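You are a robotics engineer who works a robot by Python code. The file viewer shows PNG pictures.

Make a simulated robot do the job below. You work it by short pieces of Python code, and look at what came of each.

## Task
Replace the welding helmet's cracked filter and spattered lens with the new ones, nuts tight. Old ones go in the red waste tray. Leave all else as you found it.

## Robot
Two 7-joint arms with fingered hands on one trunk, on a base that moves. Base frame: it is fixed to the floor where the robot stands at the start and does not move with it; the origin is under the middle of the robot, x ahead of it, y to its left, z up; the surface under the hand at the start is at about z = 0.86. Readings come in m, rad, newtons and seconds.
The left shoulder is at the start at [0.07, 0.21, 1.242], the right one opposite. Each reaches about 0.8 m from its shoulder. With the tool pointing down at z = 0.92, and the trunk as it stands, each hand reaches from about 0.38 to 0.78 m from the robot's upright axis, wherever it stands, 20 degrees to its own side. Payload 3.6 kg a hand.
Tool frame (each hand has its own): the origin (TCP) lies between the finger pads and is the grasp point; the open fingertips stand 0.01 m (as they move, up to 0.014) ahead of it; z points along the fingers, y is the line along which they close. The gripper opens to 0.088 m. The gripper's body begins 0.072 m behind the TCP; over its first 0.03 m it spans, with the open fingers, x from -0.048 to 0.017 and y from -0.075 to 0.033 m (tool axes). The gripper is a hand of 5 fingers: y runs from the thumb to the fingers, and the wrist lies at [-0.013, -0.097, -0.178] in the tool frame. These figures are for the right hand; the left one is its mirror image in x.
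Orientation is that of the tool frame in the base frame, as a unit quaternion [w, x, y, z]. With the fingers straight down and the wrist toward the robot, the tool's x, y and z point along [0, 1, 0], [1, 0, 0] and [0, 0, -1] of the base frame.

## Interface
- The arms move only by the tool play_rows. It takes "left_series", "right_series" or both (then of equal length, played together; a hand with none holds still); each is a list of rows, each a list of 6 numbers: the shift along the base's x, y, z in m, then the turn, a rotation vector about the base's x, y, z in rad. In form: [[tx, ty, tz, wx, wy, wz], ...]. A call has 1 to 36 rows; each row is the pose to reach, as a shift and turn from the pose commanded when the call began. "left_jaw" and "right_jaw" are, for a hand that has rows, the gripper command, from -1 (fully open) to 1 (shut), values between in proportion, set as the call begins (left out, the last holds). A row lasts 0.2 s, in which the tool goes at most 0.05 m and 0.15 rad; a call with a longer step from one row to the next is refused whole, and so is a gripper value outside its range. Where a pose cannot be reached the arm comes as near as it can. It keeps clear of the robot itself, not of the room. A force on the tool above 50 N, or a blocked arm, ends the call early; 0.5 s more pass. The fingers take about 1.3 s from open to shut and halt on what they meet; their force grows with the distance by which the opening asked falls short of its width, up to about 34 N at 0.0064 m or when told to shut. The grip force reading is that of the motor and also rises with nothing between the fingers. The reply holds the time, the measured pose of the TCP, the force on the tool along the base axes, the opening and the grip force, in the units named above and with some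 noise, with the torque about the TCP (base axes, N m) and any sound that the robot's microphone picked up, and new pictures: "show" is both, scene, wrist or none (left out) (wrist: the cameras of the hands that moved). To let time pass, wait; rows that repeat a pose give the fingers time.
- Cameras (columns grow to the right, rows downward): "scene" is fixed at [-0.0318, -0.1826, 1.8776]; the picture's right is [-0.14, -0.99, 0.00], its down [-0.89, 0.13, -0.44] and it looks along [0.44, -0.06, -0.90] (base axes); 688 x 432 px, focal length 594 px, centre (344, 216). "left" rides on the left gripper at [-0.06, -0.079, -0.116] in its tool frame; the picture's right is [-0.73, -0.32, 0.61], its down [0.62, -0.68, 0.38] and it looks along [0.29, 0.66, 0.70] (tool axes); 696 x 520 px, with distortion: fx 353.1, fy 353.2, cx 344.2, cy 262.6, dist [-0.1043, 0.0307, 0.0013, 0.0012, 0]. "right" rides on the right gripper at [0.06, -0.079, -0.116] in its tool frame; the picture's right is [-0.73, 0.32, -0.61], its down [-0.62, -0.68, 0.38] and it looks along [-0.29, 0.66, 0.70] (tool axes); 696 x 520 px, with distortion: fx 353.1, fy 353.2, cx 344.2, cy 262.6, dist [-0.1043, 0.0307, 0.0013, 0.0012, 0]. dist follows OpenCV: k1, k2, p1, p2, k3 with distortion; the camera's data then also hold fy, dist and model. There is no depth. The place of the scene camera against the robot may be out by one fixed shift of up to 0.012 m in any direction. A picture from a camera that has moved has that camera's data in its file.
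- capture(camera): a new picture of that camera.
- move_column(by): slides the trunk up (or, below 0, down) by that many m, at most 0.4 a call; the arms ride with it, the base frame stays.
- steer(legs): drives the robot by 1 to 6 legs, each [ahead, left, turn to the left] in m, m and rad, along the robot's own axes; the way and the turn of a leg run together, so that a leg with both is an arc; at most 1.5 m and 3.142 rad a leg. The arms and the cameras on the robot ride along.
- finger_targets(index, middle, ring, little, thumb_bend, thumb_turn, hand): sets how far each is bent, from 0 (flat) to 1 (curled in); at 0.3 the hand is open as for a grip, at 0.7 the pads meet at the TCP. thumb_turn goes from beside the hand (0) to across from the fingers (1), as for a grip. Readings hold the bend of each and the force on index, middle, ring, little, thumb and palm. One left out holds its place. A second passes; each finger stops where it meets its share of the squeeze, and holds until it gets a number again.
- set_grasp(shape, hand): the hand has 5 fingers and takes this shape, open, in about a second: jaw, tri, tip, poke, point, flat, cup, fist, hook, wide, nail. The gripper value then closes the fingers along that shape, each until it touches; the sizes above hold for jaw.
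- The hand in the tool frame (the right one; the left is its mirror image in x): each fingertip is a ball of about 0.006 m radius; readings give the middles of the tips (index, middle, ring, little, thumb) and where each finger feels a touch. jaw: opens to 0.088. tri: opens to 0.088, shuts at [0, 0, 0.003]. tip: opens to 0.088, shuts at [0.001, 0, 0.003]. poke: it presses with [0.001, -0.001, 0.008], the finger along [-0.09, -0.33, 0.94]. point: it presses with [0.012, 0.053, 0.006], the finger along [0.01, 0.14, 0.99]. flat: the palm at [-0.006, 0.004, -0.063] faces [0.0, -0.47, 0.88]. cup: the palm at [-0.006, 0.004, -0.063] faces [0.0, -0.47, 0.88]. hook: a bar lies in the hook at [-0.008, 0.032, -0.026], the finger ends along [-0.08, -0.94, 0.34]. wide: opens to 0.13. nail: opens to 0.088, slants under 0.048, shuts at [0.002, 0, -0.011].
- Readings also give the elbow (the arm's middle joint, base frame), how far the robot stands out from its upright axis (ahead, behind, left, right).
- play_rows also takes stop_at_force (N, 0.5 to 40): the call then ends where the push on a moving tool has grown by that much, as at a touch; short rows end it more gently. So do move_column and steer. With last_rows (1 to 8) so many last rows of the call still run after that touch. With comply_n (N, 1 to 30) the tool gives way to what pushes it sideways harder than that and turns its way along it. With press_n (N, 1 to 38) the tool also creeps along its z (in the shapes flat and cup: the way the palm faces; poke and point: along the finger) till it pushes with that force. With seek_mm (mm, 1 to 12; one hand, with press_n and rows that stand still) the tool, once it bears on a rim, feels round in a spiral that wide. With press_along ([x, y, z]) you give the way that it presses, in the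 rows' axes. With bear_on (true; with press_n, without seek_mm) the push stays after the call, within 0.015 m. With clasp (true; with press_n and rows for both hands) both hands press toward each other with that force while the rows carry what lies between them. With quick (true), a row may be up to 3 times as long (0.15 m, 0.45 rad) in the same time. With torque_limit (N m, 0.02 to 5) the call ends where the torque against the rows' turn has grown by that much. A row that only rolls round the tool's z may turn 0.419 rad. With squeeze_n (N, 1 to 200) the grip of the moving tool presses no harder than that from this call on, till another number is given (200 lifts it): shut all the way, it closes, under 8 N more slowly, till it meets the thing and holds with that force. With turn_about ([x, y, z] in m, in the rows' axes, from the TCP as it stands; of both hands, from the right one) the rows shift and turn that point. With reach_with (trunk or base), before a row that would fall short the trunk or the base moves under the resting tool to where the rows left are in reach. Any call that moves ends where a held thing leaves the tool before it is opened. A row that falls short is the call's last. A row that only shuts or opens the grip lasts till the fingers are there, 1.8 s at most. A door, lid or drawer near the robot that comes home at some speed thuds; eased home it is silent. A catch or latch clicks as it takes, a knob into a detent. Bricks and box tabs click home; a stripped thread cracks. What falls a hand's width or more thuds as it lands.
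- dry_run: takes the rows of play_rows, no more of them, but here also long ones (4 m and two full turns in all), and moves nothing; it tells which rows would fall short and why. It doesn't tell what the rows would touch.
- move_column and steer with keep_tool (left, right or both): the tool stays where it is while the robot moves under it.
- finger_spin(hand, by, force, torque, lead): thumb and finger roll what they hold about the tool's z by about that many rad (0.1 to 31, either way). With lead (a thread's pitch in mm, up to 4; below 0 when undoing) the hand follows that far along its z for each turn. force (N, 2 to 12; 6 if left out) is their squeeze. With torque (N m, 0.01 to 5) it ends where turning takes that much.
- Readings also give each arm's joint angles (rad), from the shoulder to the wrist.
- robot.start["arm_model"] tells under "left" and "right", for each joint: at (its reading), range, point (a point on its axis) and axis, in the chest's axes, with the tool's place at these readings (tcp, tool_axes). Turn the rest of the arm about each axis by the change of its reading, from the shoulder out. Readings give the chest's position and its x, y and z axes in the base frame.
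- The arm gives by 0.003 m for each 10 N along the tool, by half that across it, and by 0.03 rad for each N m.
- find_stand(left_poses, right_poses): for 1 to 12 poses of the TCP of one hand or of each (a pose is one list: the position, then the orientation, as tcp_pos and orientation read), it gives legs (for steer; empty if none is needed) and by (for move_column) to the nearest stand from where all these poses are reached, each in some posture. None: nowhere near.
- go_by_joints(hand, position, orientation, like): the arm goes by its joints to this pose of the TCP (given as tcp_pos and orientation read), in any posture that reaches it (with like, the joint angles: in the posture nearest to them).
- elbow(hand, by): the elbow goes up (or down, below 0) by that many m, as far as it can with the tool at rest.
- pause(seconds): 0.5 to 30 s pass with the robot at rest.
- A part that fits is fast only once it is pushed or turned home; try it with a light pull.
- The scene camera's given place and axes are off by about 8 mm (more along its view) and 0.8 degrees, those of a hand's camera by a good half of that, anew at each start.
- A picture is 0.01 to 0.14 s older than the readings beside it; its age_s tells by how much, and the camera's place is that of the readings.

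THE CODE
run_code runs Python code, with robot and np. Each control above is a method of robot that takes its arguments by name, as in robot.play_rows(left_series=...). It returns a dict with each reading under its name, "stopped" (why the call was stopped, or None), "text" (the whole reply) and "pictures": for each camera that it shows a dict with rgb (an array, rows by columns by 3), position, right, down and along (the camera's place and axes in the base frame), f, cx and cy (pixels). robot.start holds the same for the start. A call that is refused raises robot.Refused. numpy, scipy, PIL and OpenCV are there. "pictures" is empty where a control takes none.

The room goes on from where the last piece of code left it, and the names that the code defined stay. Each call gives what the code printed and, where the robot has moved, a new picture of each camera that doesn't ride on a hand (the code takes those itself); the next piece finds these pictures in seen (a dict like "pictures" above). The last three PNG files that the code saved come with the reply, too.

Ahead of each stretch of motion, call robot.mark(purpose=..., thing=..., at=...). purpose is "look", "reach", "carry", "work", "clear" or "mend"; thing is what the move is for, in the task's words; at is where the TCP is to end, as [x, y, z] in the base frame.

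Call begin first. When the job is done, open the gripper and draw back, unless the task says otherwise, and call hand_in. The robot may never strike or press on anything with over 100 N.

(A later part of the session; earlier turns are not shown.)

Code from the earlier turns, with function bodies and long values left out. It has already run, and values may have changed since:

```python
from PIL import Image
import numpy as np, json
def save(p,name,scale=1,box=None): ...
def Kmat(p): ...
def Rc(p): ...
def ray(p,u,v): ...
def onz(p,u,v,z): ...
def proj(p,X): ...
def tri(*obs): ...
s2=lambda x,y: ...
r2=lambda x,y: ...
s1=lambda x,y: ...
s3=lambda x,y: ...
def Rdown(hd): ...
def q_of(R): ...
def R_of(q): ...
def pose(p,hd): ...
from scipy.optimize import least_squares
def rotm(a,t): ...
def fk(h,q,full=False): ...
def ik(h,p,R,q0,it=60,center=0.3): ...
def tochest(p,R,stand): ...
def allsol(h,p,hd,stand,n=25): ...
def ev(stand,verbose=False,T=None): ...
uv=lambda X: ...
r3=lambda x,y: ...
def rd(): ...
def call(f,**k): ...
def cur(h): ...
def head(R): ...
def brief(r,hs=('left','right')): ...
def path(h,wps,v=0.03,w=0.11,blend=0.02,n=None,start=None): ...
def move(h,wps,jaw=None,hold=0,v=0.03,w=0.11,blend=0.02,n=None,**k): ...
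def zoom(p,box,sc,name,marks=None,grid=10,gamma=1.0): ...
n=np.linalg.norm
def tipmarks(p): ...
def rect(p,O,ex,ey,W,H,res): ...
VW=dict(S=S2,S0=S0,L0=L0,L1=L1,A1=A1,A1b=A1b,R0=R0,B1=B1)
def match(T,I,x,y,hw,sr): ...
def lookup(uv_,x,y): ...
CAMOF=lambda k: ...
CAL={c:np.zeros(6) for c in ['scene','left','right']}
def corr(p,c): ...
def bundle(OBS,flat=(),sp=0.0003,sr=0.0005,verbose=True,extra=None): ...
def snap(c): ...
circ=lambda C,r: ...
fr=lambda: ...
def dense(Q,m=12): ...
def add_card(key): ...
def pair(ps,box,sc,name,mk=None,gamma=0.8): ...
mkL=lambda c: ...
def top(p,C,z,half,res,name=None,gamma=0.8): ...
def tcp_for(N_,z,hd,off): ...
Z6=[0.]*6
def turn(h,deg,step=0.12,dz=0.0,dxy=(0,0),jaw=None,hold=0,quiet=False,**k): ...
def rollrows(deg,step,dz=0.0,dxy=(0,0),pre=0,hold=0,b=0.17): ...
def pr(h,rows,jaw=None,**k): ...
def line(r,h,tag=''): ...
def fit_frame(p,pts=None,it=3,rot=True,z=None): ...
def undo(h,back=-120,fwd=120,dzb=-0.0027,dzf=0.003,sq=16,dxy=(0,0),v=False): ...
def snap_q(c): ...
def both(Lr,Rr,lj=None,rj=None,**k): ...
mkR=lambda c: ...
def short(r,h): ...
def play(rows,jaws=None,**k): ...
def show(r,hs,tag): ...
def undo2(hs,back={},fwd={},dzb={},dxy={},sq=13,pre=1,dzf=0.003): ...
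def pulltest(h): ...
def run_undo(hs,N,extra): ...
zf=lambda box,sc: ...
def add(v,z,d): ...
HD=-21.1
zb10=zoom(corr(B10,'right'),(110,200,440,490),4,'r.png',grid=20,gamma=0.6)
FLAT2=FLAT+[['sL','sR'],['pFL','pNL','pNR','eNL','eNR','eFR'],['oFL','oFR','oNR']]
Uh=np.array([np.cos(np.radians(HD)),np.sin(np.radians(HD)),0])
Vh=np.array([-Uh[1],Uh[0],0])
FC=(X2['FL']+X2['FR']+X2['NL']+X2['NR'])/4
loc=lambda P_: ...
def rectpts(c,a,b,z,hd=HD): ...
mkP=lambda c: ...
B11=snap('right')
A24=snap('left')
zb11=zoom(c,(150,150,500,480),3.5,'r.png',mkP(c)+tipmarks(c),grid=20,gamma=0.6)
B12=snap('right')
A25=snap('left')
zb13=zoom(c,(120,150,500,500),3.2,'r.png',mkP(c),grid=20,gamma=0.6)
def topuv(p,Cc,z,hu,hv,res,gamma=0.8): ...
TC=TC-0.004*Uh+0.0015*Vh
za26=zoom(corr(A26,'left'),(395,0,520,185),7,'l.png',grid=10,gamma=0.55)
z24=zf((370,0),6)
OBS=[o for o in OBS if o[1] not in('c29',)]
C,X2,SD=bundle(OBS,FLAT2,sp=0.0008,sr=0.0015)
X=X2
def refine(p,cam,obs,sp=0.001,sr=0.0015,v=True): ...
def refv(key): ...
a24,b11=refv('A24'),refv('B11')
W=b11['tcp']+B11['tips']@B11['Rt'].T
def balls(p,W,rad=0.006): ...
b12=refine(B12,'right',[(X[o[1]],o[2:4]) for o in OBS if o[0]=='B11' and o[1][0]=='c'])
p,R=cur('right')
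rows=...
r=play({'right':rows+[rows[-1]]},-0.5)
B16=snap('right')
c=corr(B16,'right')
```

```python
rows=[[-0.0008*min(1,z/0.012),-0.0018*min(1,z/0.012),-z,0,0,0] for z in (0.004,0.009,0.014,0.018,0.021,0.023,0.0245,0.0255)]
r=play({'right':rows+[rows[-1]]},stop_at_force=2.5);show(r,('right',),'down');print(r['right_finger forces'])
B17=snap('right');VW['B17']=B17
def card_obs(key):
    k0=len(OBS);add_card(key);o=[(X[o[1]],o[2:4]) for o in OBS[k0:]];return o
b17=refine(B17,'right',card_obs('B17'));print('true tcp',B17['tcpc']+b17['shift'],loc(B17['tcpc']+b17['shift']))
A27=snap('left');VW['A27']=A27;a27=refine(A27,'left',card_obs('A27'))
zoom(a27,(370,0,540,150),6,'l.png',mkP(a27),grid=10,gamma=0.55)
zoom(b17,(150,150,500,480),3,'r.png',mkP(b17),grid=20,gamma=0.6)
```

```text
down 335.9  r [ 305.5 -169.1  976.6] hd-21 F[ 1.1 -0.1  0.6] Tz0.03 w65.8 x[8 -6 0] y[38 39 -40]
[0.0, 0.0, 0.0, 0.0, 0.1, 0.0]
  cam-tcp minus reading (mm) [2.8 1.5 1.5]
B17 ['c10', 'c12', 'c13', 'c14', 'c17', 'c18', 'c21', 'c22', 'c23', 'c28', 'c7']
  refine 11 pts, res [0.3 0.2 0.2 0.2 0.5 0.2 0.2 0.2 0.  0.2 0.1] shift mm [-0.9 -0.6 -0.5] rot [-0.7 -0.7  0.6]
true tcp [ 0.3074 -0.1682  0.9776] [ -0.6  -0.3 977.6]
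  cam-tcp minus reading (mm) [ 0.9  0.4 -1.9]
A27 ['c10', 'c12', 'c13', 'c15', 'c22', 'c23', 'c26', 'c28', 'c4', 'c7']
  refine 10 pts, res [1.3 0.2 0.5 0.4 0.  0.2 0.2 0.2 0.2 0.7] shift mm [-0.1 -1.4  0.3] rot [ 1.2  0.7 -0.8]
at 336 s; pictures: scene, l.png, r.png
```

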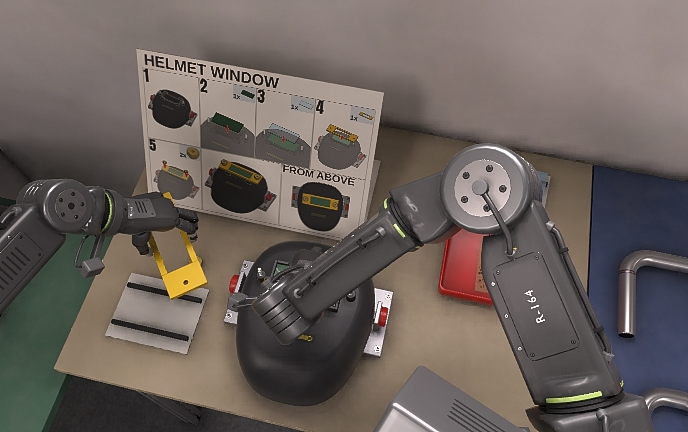

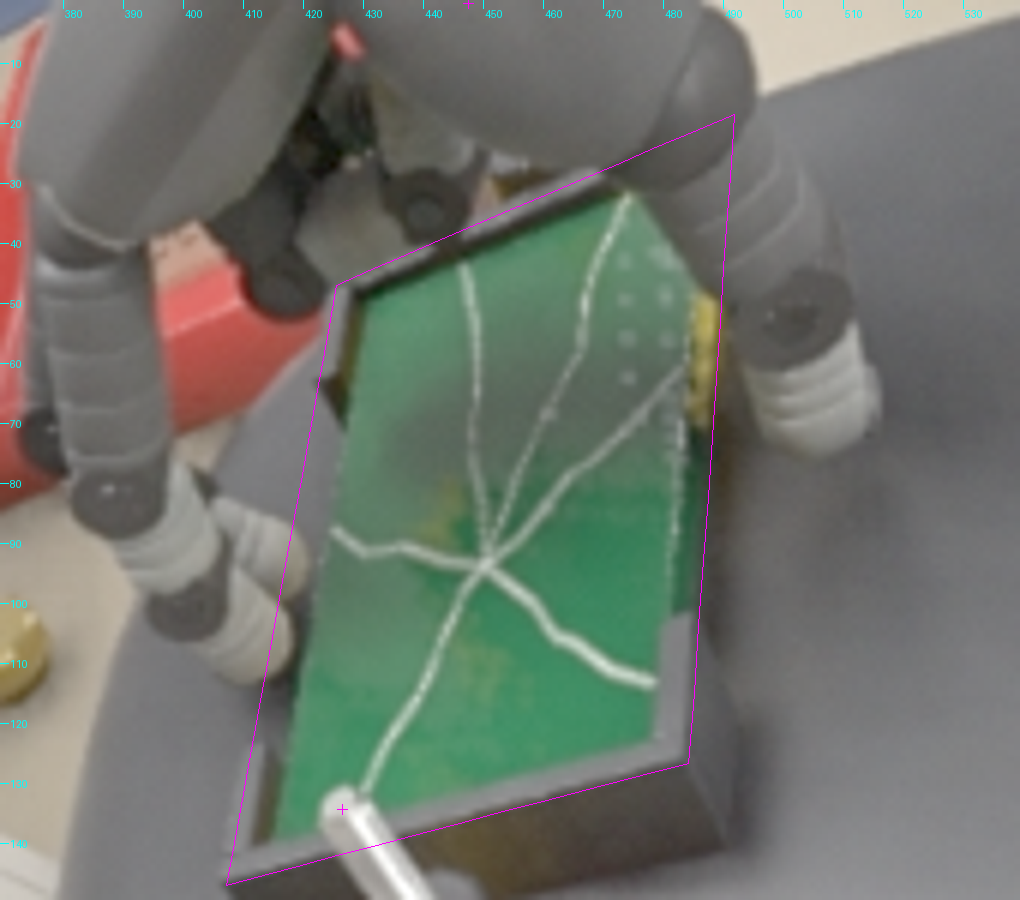

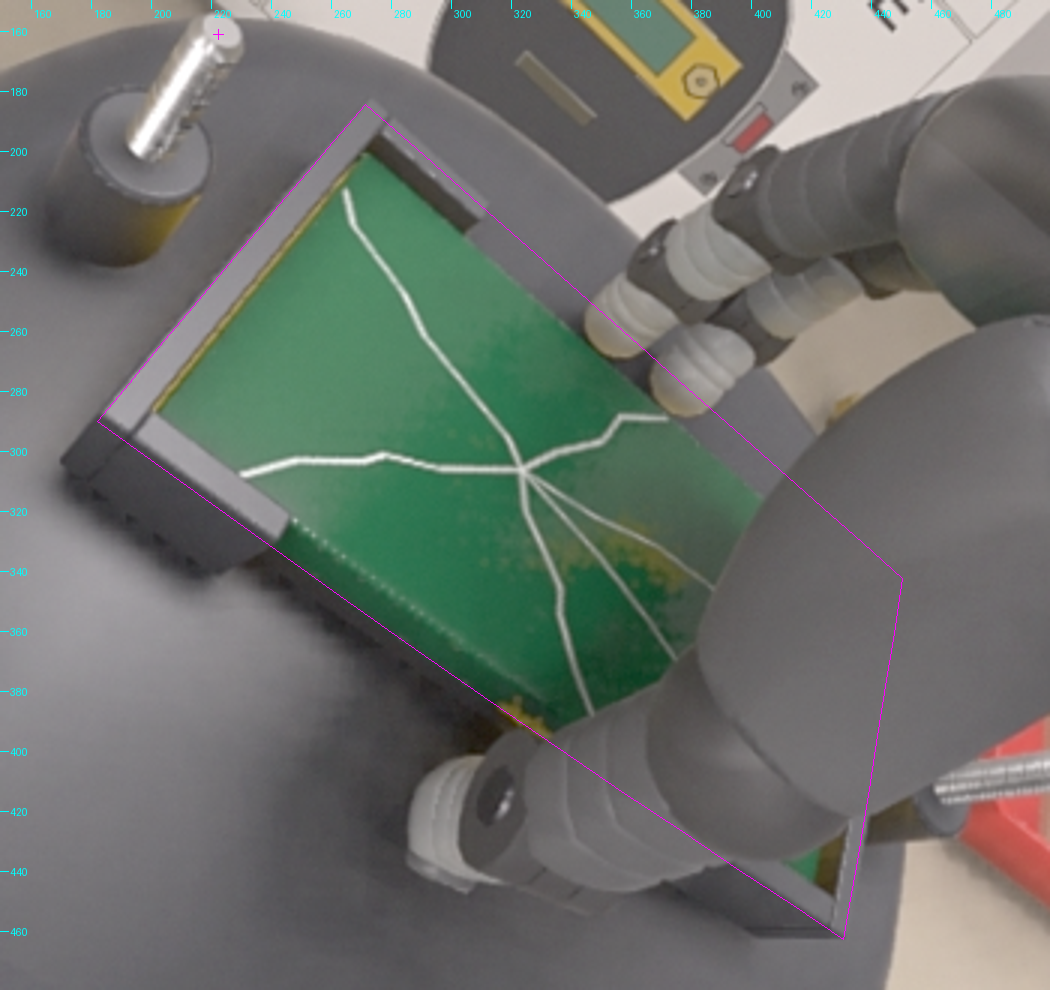

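```python
r=play({'right':[Z6]*3},1,squeeze_n=11);show(r,('right',),'grip');print(r['right_fingertips'],r.get('right_touch'),r['right_finger forces'])
B18=snap('right');VW['B18']=B18
if 0.04<r['right_gripper_width']<0.055:
    robot.mark(purpose='carry',thing='old filter',at=[0.324,-0.552,0.872])
    r=play({'right':[[0,0,z,0,0,0] for z in (0.002,0.005,0.009,0.014,0.02,0.026,0.031,0.035)]},stop_at_force=6);show(r,('right',),'lift');print(r['right_fingertips'],r.get('right_touch'),r['right_finger forces'])
B19=snap('right');VW['B19']=B19;c=corr(B19,'right');A28=snap('left');VW['A28']=A28
zb19=zoom(c,(120,150,500,500),3.2,'r.png',mkP(c),grid=20,gamma=0.6)
zoom(corr(A28,'left'),(370,0,540,185),6,'l.png',grid=10,gamma=0.55)
```

```text
grip 337.9  r [ 306.  -169.1  976.4] hd-21 F[ 1.3 -0.5 -0. ] Tz0.01 w45.7 x[7 -8 -0] y[29 29 -29]
[[0.0066, 0.0292, 0.0031], [-0.0077, 0.0294, 0.0039], [-0.0204, -0.0056, -0.0525], [-0.0303, -0.0062, -0.0572], [-0.0001, -0.029, 0.0017]] [[0.0073, 0.0261, 0.0032], [-0.0082, 0.0263, 0.0032], None, None, [0.0002, -0.0257, 0.0021]] [6.0, 5.7, 0.1, 0.0, 8.8, 0.1]
  cam-tcp minus reading (mm) [3.  1.3 1.7]
lift 340.1  r [ 306.3 -168.1 1013.7] hd-21 F[ 0.1 -0.4 -0.2] Tz0.03 w45.0 x[7 -9 -1] y[29 28 -29]
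[[0.0066, 0.0292, 0.0031], [-0.0088, 0.0284, 0.0032], [-0.0207, -0.0041, -0.0545], [-0.0309, -0.004, -0.06], [-0.0006, -0.0289, 0.003]] [[0.0068, 0.0254, 0.0037], [-0.0078, 0.0254, 0.0029], None, None, [-0.0003, -0.0261, 0.0026]] [5.5, 4.8, 0.0, 0.0, 10.4, 0.1]
  cam-tcp minus reading (mm) [ 0.4  1.4 -0.7]
  cam-tcp minus reading (mm) [ 0.9  0.4 -1.9]
at 340 s; pictures: scene, r.png, l.png
```

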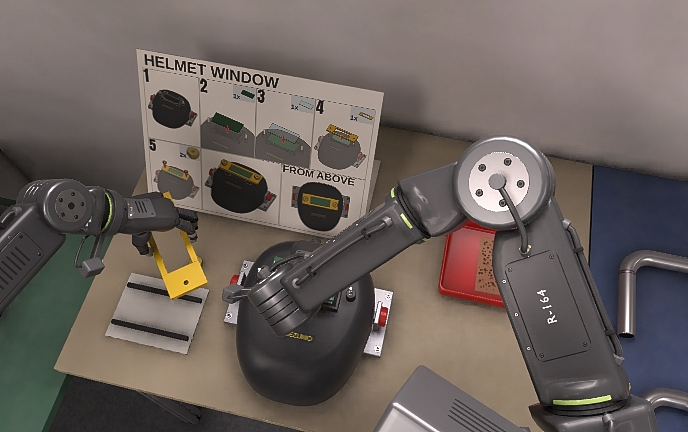

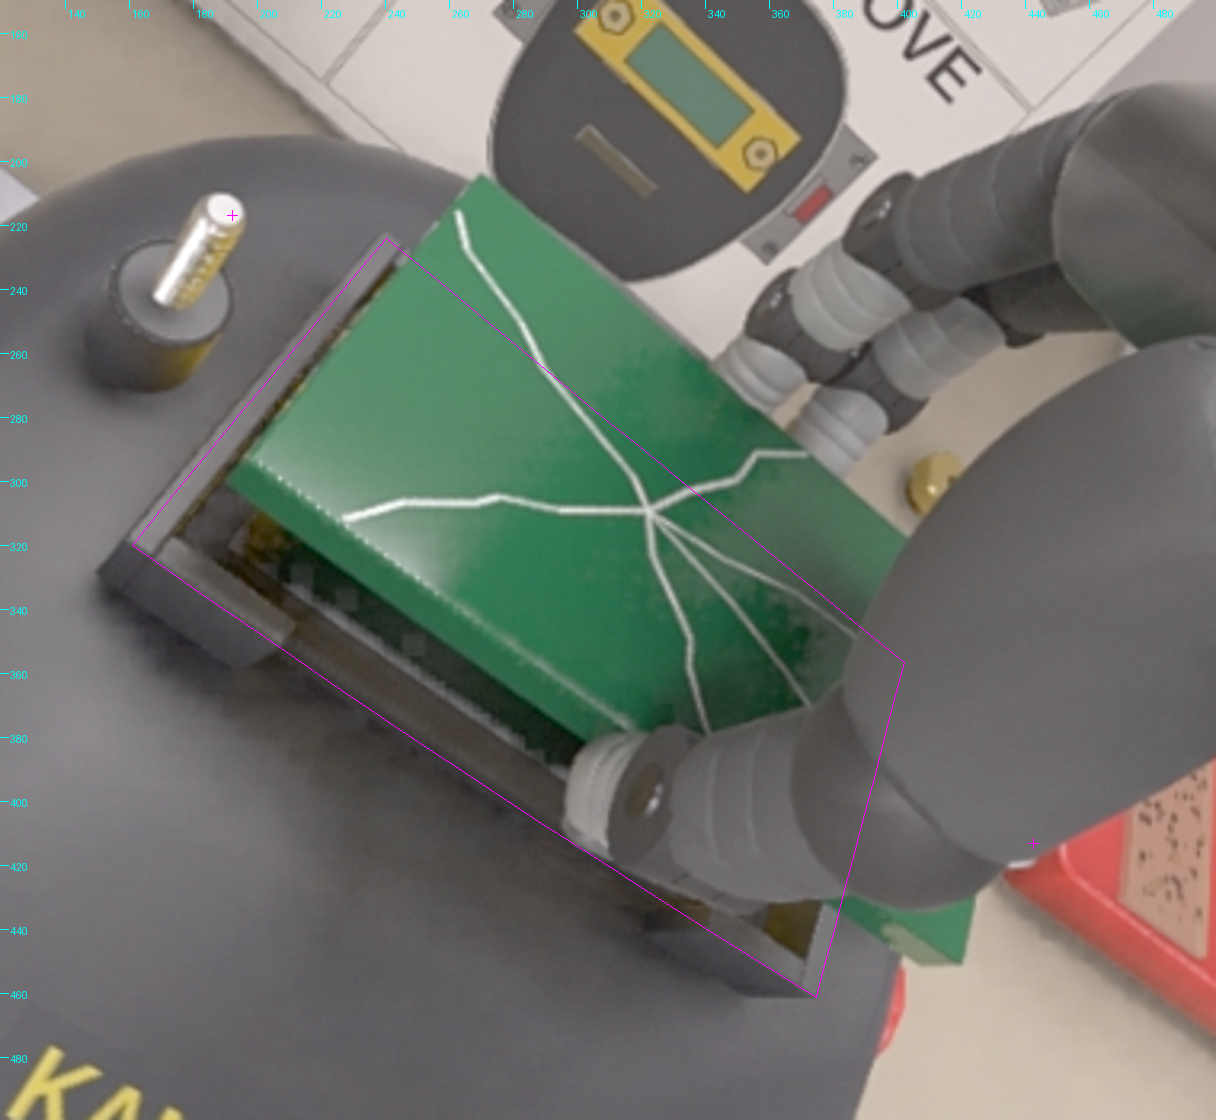

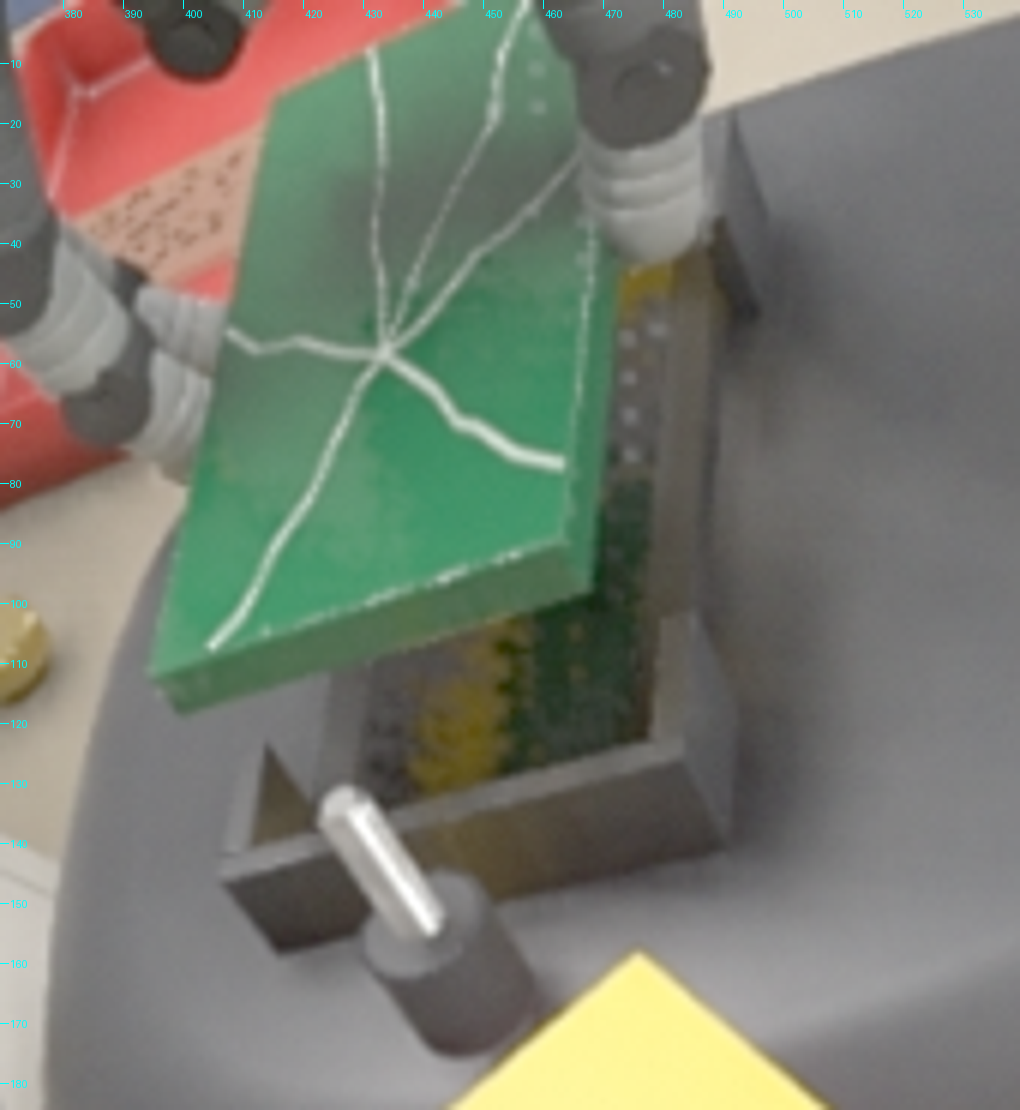

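```python
b15=refv('B15')
for q in [(375,346),(263,488),(594,693)]:
    Pt=onz(b15,q[0]/1.5-.2,q[1]/1.5-.2,0.8655);print(((Pt-TC)@Uh*1000).round(1),((Pt-TC)@Vh*1000).round(1))
ims=[topuv(b15,TC,0.8635,0.09,0.11,0.0004)]
Image.fromarray(np.hstack(ims)).save('a.png')
```

```text
refine 7 pts, res [0.2 0.2 0.6 0.3 0.2 0.2 0.3] shift mm [ 0.1 -0.2  0.8] rot [ 0.1  0.2 -0.4]
-52.8 32.8
-52.6 -19.6
58.0 -16.0
at 340 s; pictures: a.png
```

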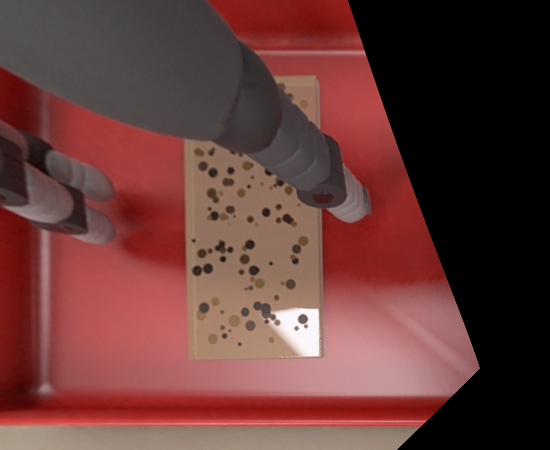

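```python
p,R=cur('right');T2=TC-0.047*Vh+0.002*Uh
rows=path('right',[(p+[0,0,0.03],HD),((T2[0],T2[1]+0.05,1.03),55),((T2[0],T2[1],0.95),68.9),((T2[0],T2[1],0.89),68.9)],v=0.028,w=0.1,blend=0.025)
print(len(rows),robot.dry_run(right_series=rows)['text'])
r=play({'right':rows+[rows[-1]]});show(r,('right',),'go')
B20=snap('right');VW['B20']=B20;save(B20,'r.png',1.5)
A29=snap('left');VW['A29']=A29
za29=zoom(corr(A29,'left'),(395,0,520,185),7,'l.png',grid=10,gamma=0.55)
save(robot.capture(camera='scene')['pictures']['scene'],'s.png',7,(235,235,385,335))
```

```text
26 every row is in reach
right fingertips at the last pose, as now bent (base frame): [[0.325, -0.528, 0.887], [0.339, -0.533, 0.887], [0.34, -0.569, 0.945], [0.349, -0.572, 0.95], [0.311, -0.585, 0.887]]
go 346.5  r [ 321.4 -557.9  890.9] hd69 F[-0.7  0.2 -1.1] Tz0.05 w44.3 x[8 -9 -0] y[27 28 -30]
  cam-tcp minus reading (mm) [ 1.9  2.2 -0.8]
  cam-tcp minus reading (mm) [ 1.8 -0.5 -0.8]
at 346 s; pictures: scene, r.png, l.png, s.png
```

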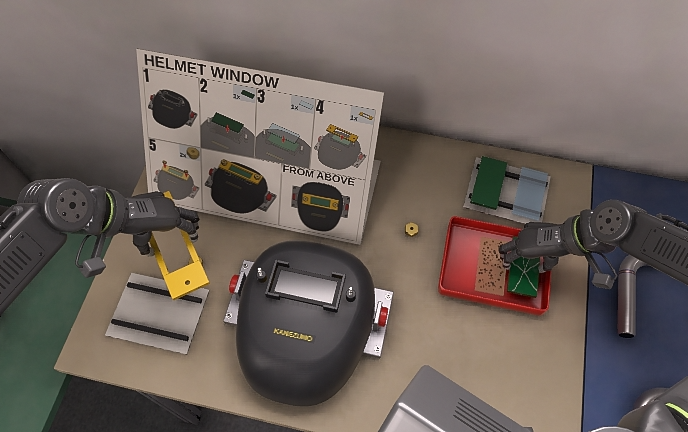

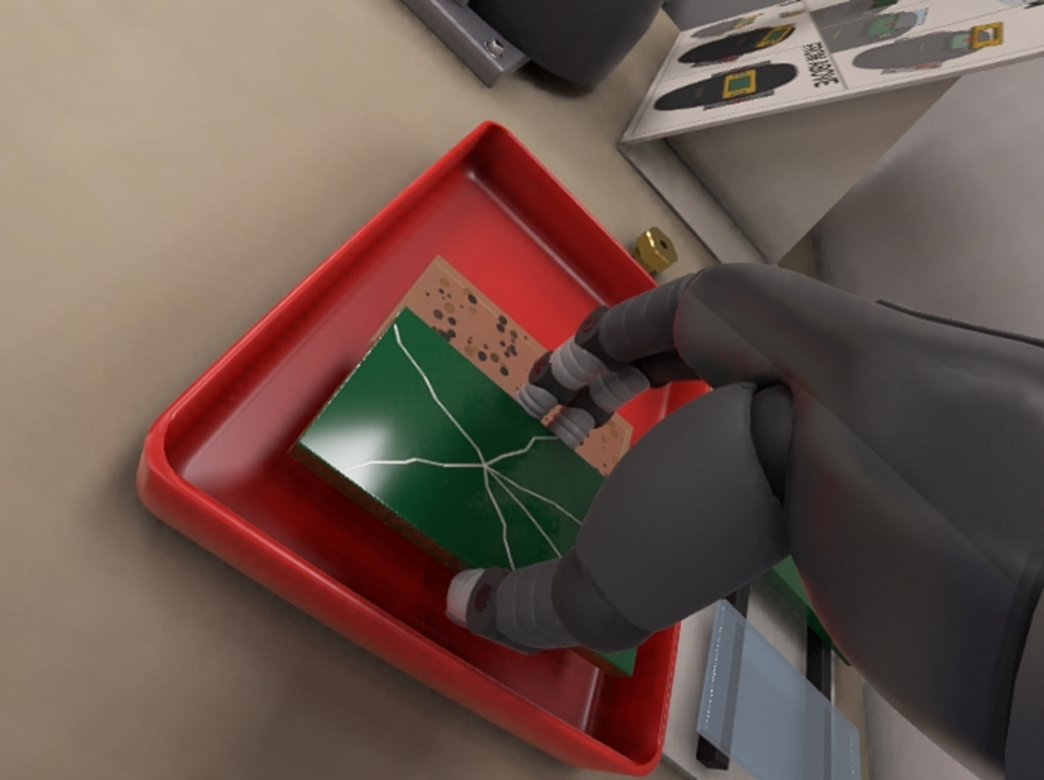

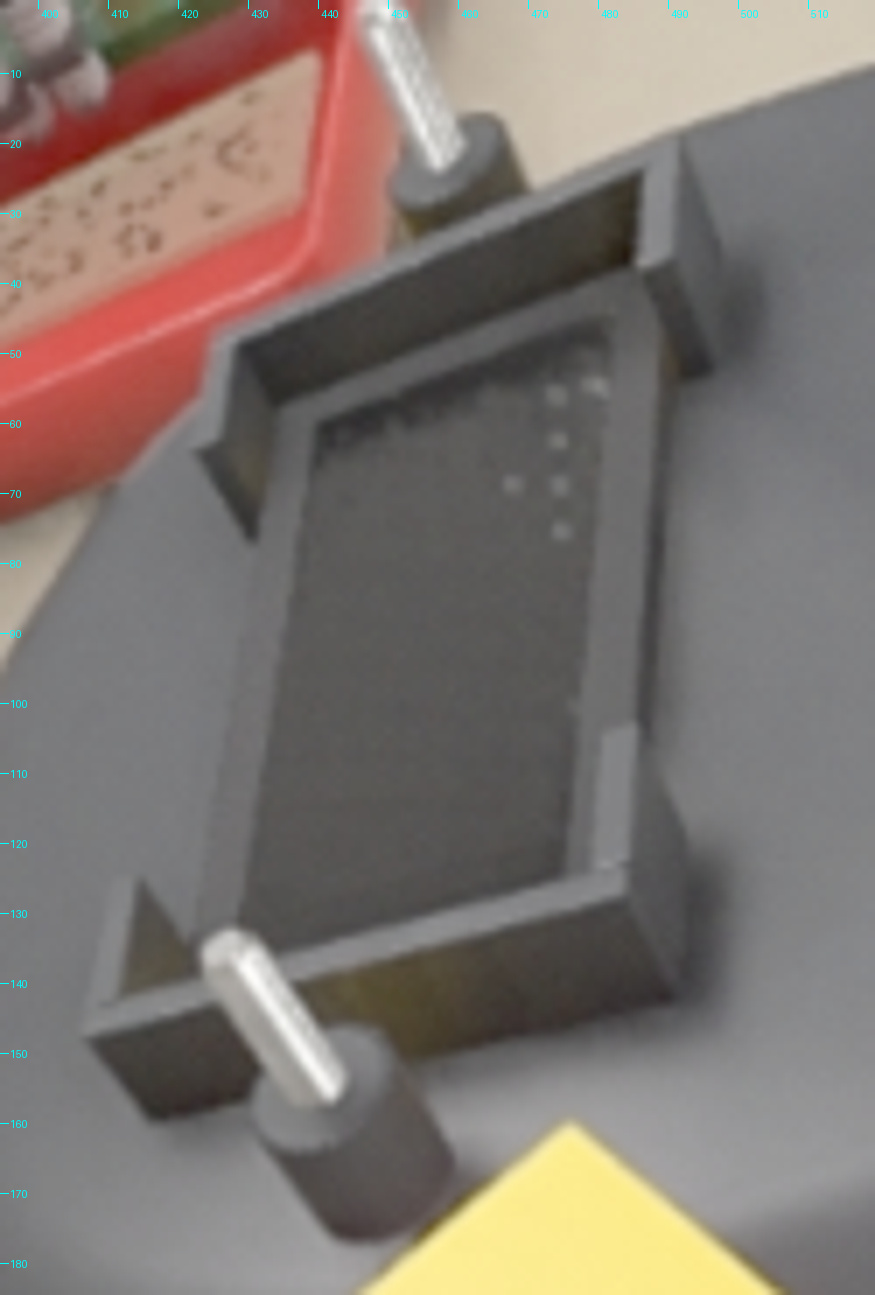

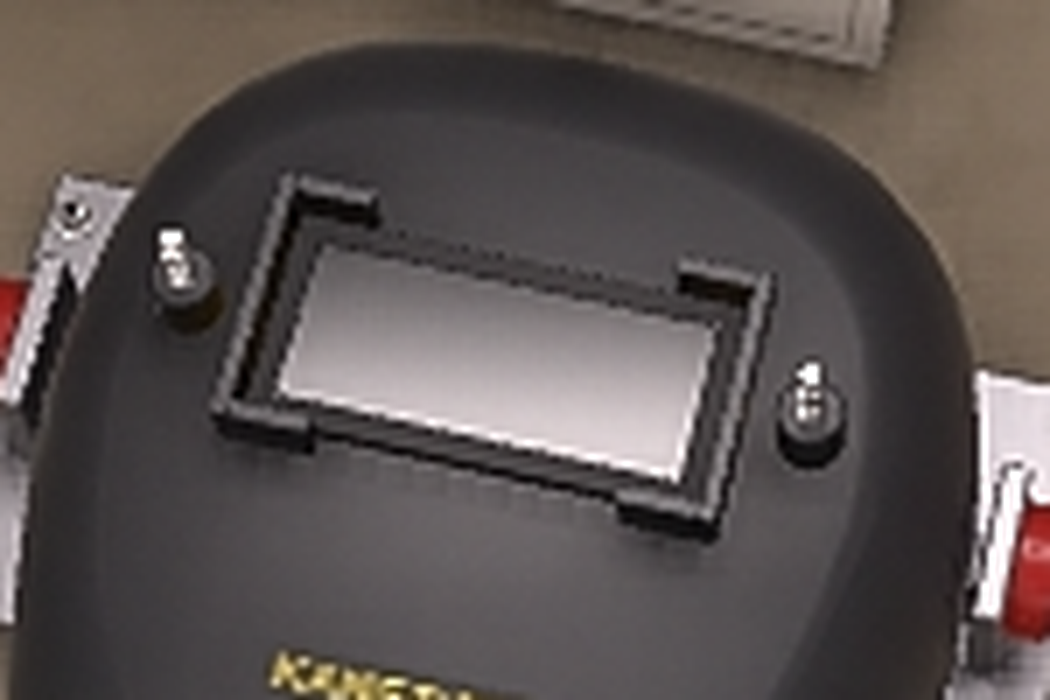

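```python
r=play({'right':[[0,0,-z,0,0,0] for z in (0.005,0.009,0.012,0.014,0.016,0.018,0.020,0.022)]},stop_at_force=2.0);show(r,('right',),'down');print(r['right_finger forces'])
robot.mark(purpose='clear',thing='old filter',at=[0.322,-0.557,0.92])
r=play({'right':[Z6]},-0.3);show(r,('right',),'open')
B21=snap('right');VW['B21']=B21;save(B21,'r.png',1.5)
Fq=np.array([X[k] for k in ('fA','fB','fC','fD')]);Lq=np.array([X[k] for k in ('lA','lB','lC','lD')])
for Q in (Fq,Lq):
    d=Q[0]-Q[3]+Q[1]-Q[2];e=Q[0]-Q[1]+Q[3]-Q[2];print(Q.mean(0),n(d)/2,n(e)/2,np.degrees(np.arctan2(d[1],d[0]))+90,np.degrees(np.arctan2(e[1],e[0])))
```

```text
down 348.1 stopped in row 6 (right hand): the force on the tool changed by as much as was asked; the commanded pose now lies on the row's line, as far along as the tool got r [ 322.1 -555.6  876.8] hd69 F[-0.6 -0.4  0. ] Tz0.02 w44.5 x[8 -7 -0] y[27 28 -30]
[5.5, 6.2, 0.1, 0.0, 10.9, 0.1]
open 349.8  r [ 322.1 -555.3  877.1] hd69 F[0.1 0.3 0.2] Tz0.01 w56.4 x[7 -6 0] y[34 34 -35]
  cam-tcp minus reading (mm) [0.1 0.9 1.5]
[ 0.5052 -0.5423  0.882 ] 0.10734708899619315 0.04961118017211711 63.891607484549695 63.659135836206055
[ 0.4712 -0.6155  0.8775] 0.10796137600492045 0.05046621427628219 63.997520340757035 63.44873537375477
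at 350 s; pictures: scene, r.png
```

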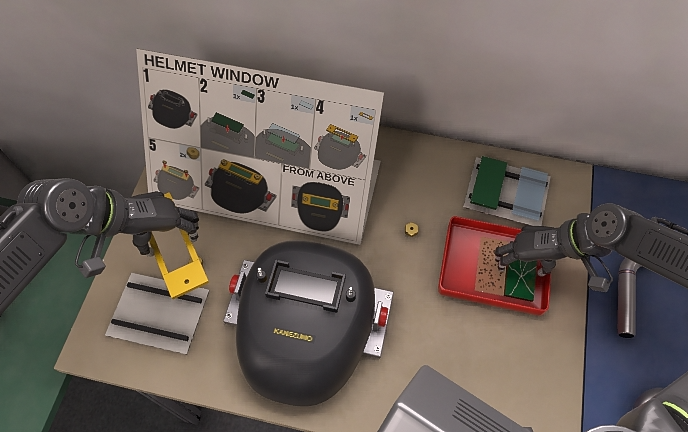

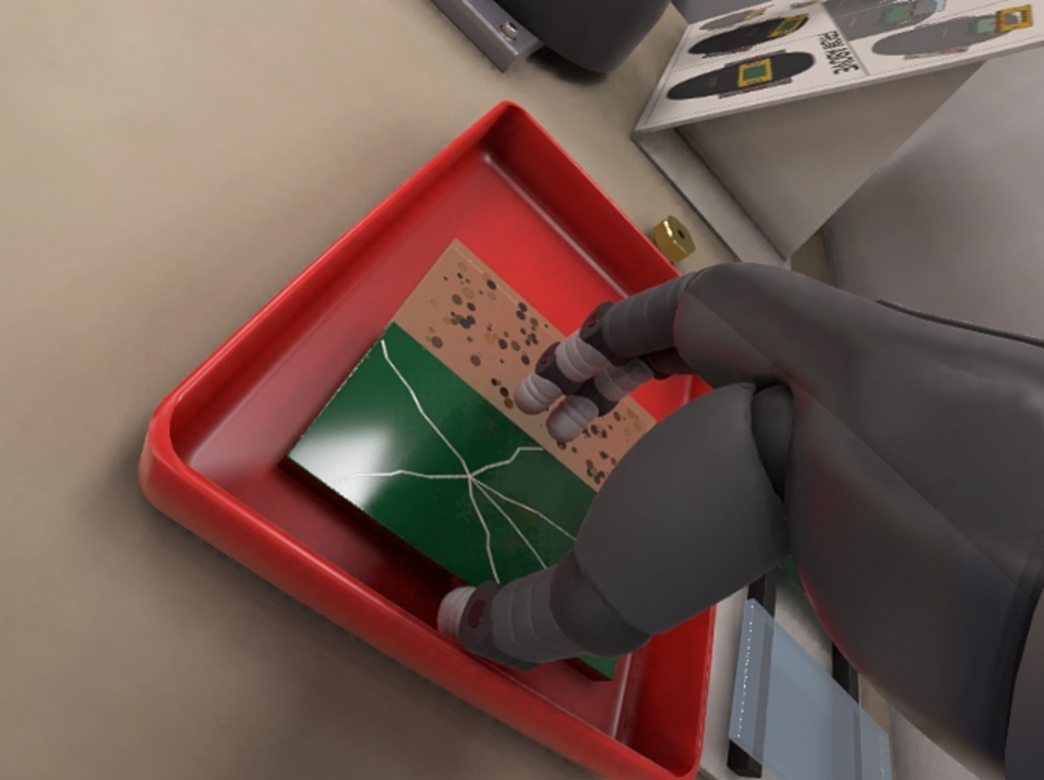

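```python
NF=Fq.mean(0);NLs=Lq.mean(0);HN=63.8
robot.mark(purpose='reach',thing='new filter',at=[0.505,-0.542,0.881])
p,R=cur('right')
rows=path('right',[(p+[0,0,0.055],68.9),((NF[0],NF[1],0.94),HN),((NF[0],NF[1],0.912),HN)],v=0.022,w=0.1,blend=0.018)
print(len(rows),robot.dry_run(right_series=rows)['text'])
r=play({'right':rows+[rows[-1]]},-0.42);show(r,('right',),'go');print(r['right_joint angles'],r['right_fingertips'])
B22=snap('right');VW['B22']=B22;c=corr(B22,'right')
mkN=lambda c:[proj(c,dense(np.vstack([Q,Q[:1]]))) for Q in (Fq,Lq)]
zb22=zoom(c,(40,180,480,520),2.9,'r.png',mkN(c),grid=20,gamma=0.7)
```

```text
16 every row is in reach
right fingertips at the last pose, as now bent (base frame): [[0.513, -0.511, 0.91], [0.526, -0.517, 0.91], [0.521, -0.558, 0.961], [0.529, -0.564, 0.967], [0.489, -0.576, 0.911]]
go 353.5  r [ 505.6 -544.7  912.9] hd64 F[-0.2  0.6  0.1] Tz0.01 w62.2 x[7 -6 -0] y[38 37 -38]
[1.414, 0.749, -1.869, 0.824, 2.457, -0.962, -1.396] [[0.0071, 0.0378, 0.0028], [-0.0064, 0.0369, 0.0034], [-0.0211, -0.0061, -0.0454], [-0.0298, -0.0066, -0.053], [-0.0003, -0.038, 0.0033]]
  cam-tcp minus reading (mm) [ 2.1  0.9 -1. ]
at 353 s; pictures: scene, r.png
```

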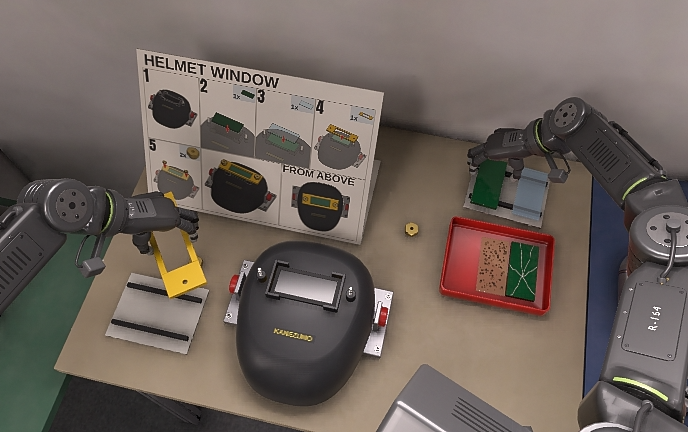

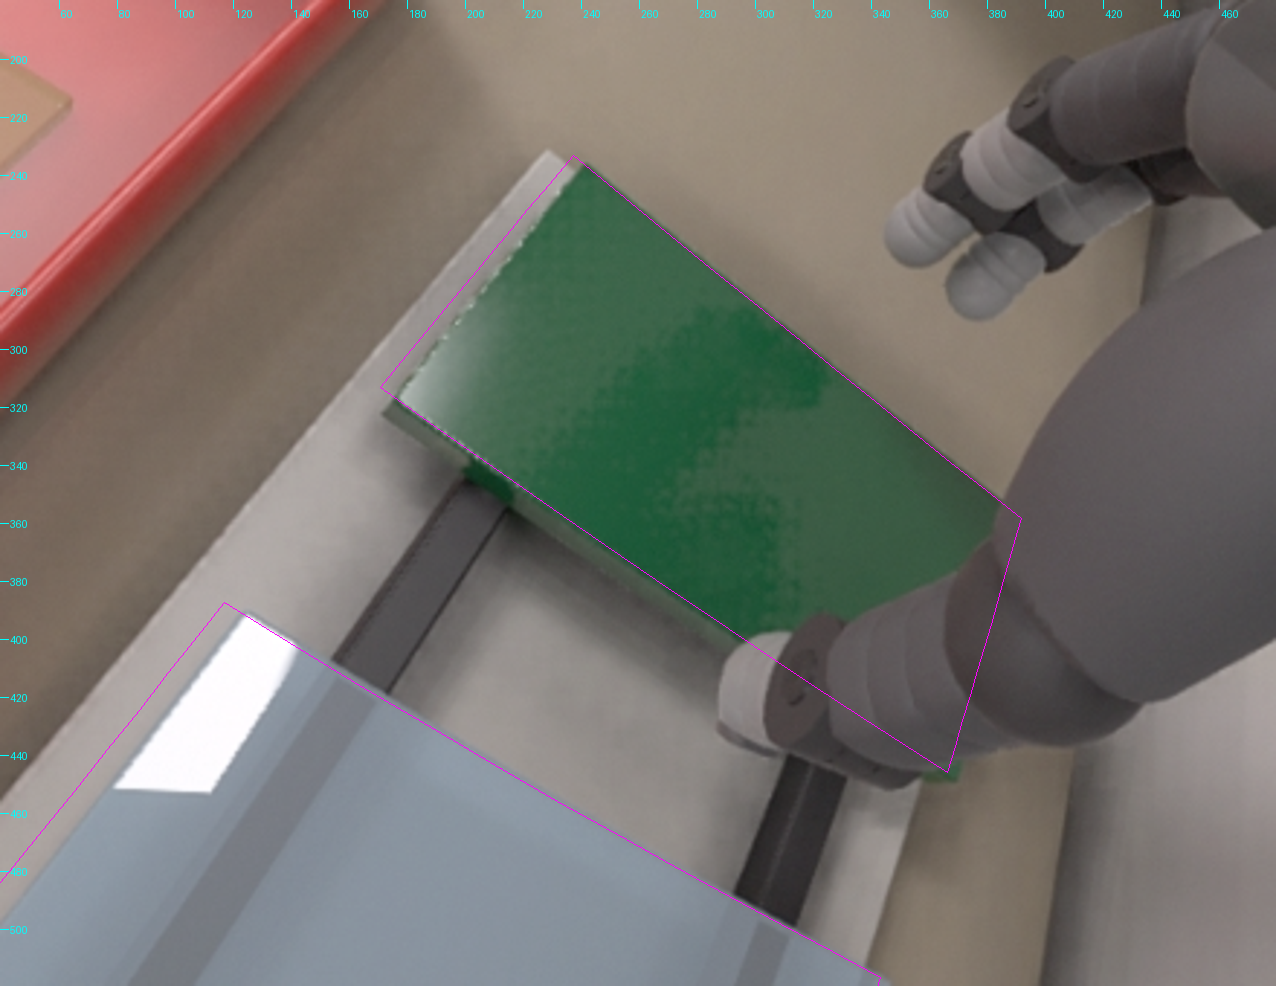

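```python
zb22b=zoom(c,(110,220,260,410),6,'r.png',grid=10,gamma=0.6)
ob_=[(X['fD'],zb22(585,164)),(X['fC'],zb22(395,401)),(X['lD'],zb22(247,611)),(X['bD'],zb22(549,150))]
b22=refine(B22,'right',ob_,sp=0.0015)
t=B22['tcpc']+b22['shift'];print('true tcp',t,'filter centre rel',NF-t)
zoom(b22,(40,180,480,520),2.5,'a.png',mkN(b22),grid=20,gamma=0.7)
```

```text
refine 4 pts, res [0.7 1.4 0.6 0.2] shift mm [-2.5  0.7  0.8] rot [-0.5 -0.4  0.6]
true tcp [ 0.5053 -0.5431  0.9127] filter centre rel [-0.0001  0.0007 -0.0307]
at 353 s; pictures: r.png, a.png
```

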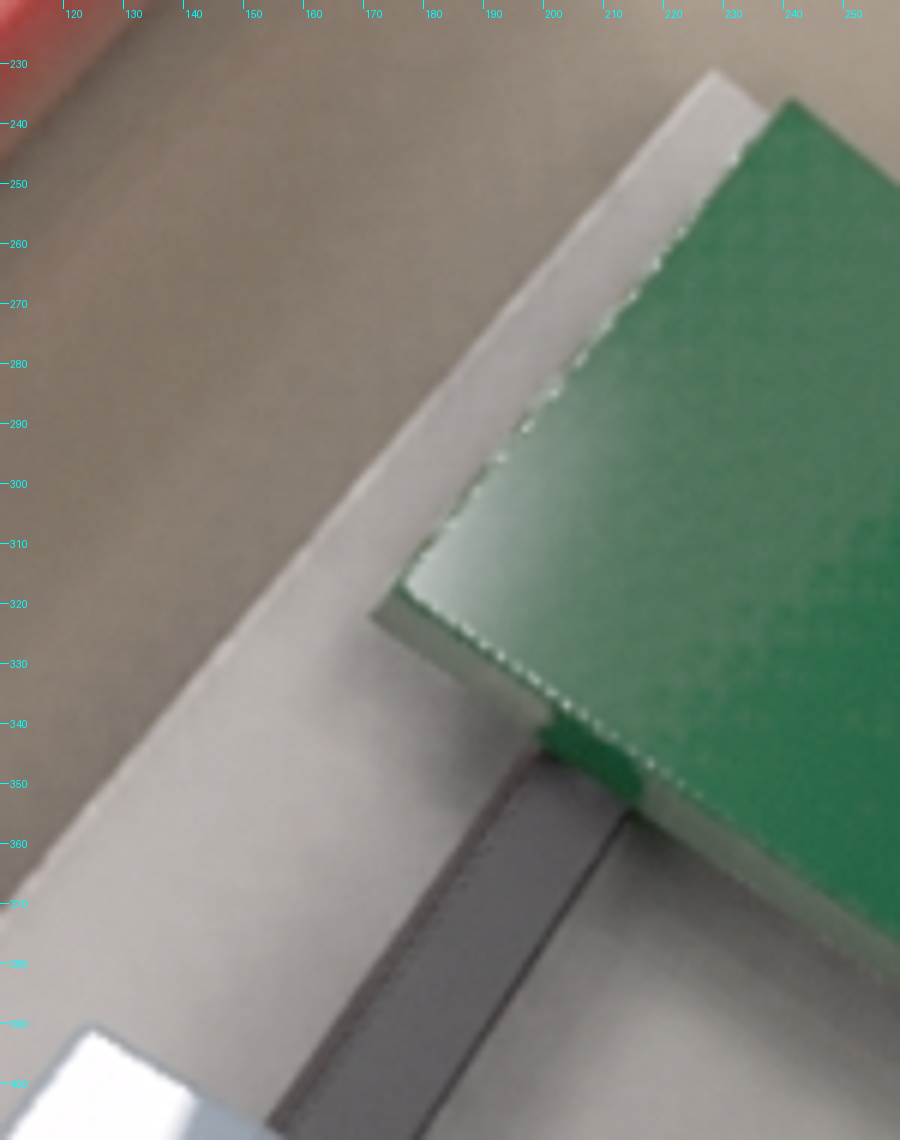

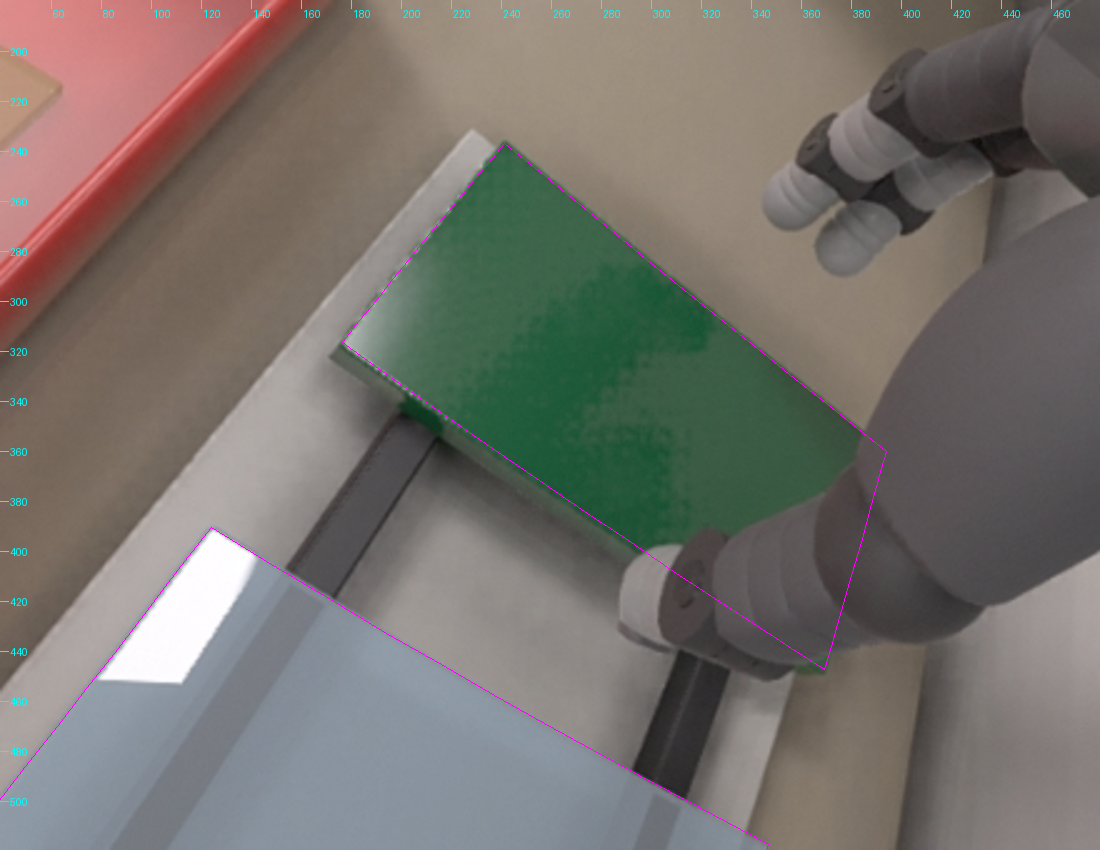

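```python
rows=[[0,0.0006*min(1,z/0.012),-z,0,0,0] for z in (0.004,0.009,0.014,0.019,0.024,0.028,0.031,0.0327)]
r=play({'right':rows+[rows[-1]]},stop_at_force=3);show(r,('right',),'down');print(r['right_finger forces'])
B23=snap('right');VW['B23']=B23;c=corr(B23,'right')
zb23=zoom(c,(110,170,480,520),3.4,'r.png',mkN(c),grid=20,gamma=0.7)
```

```text
down 355.8  r [ 506.6 -543.   878.3] hd64 F[-0.3 -0.6  0.4] Tz0.00 w62.2 x[7 -6 -0] y[38 37 -38]
[0.0, 0.0, 0.0, 0.0, 0.0, 0.0]
  cam-tcp minus reading (mm) [ 1.1  0.6 -0.4]
at 356 s; pictures: scene, r.png
```

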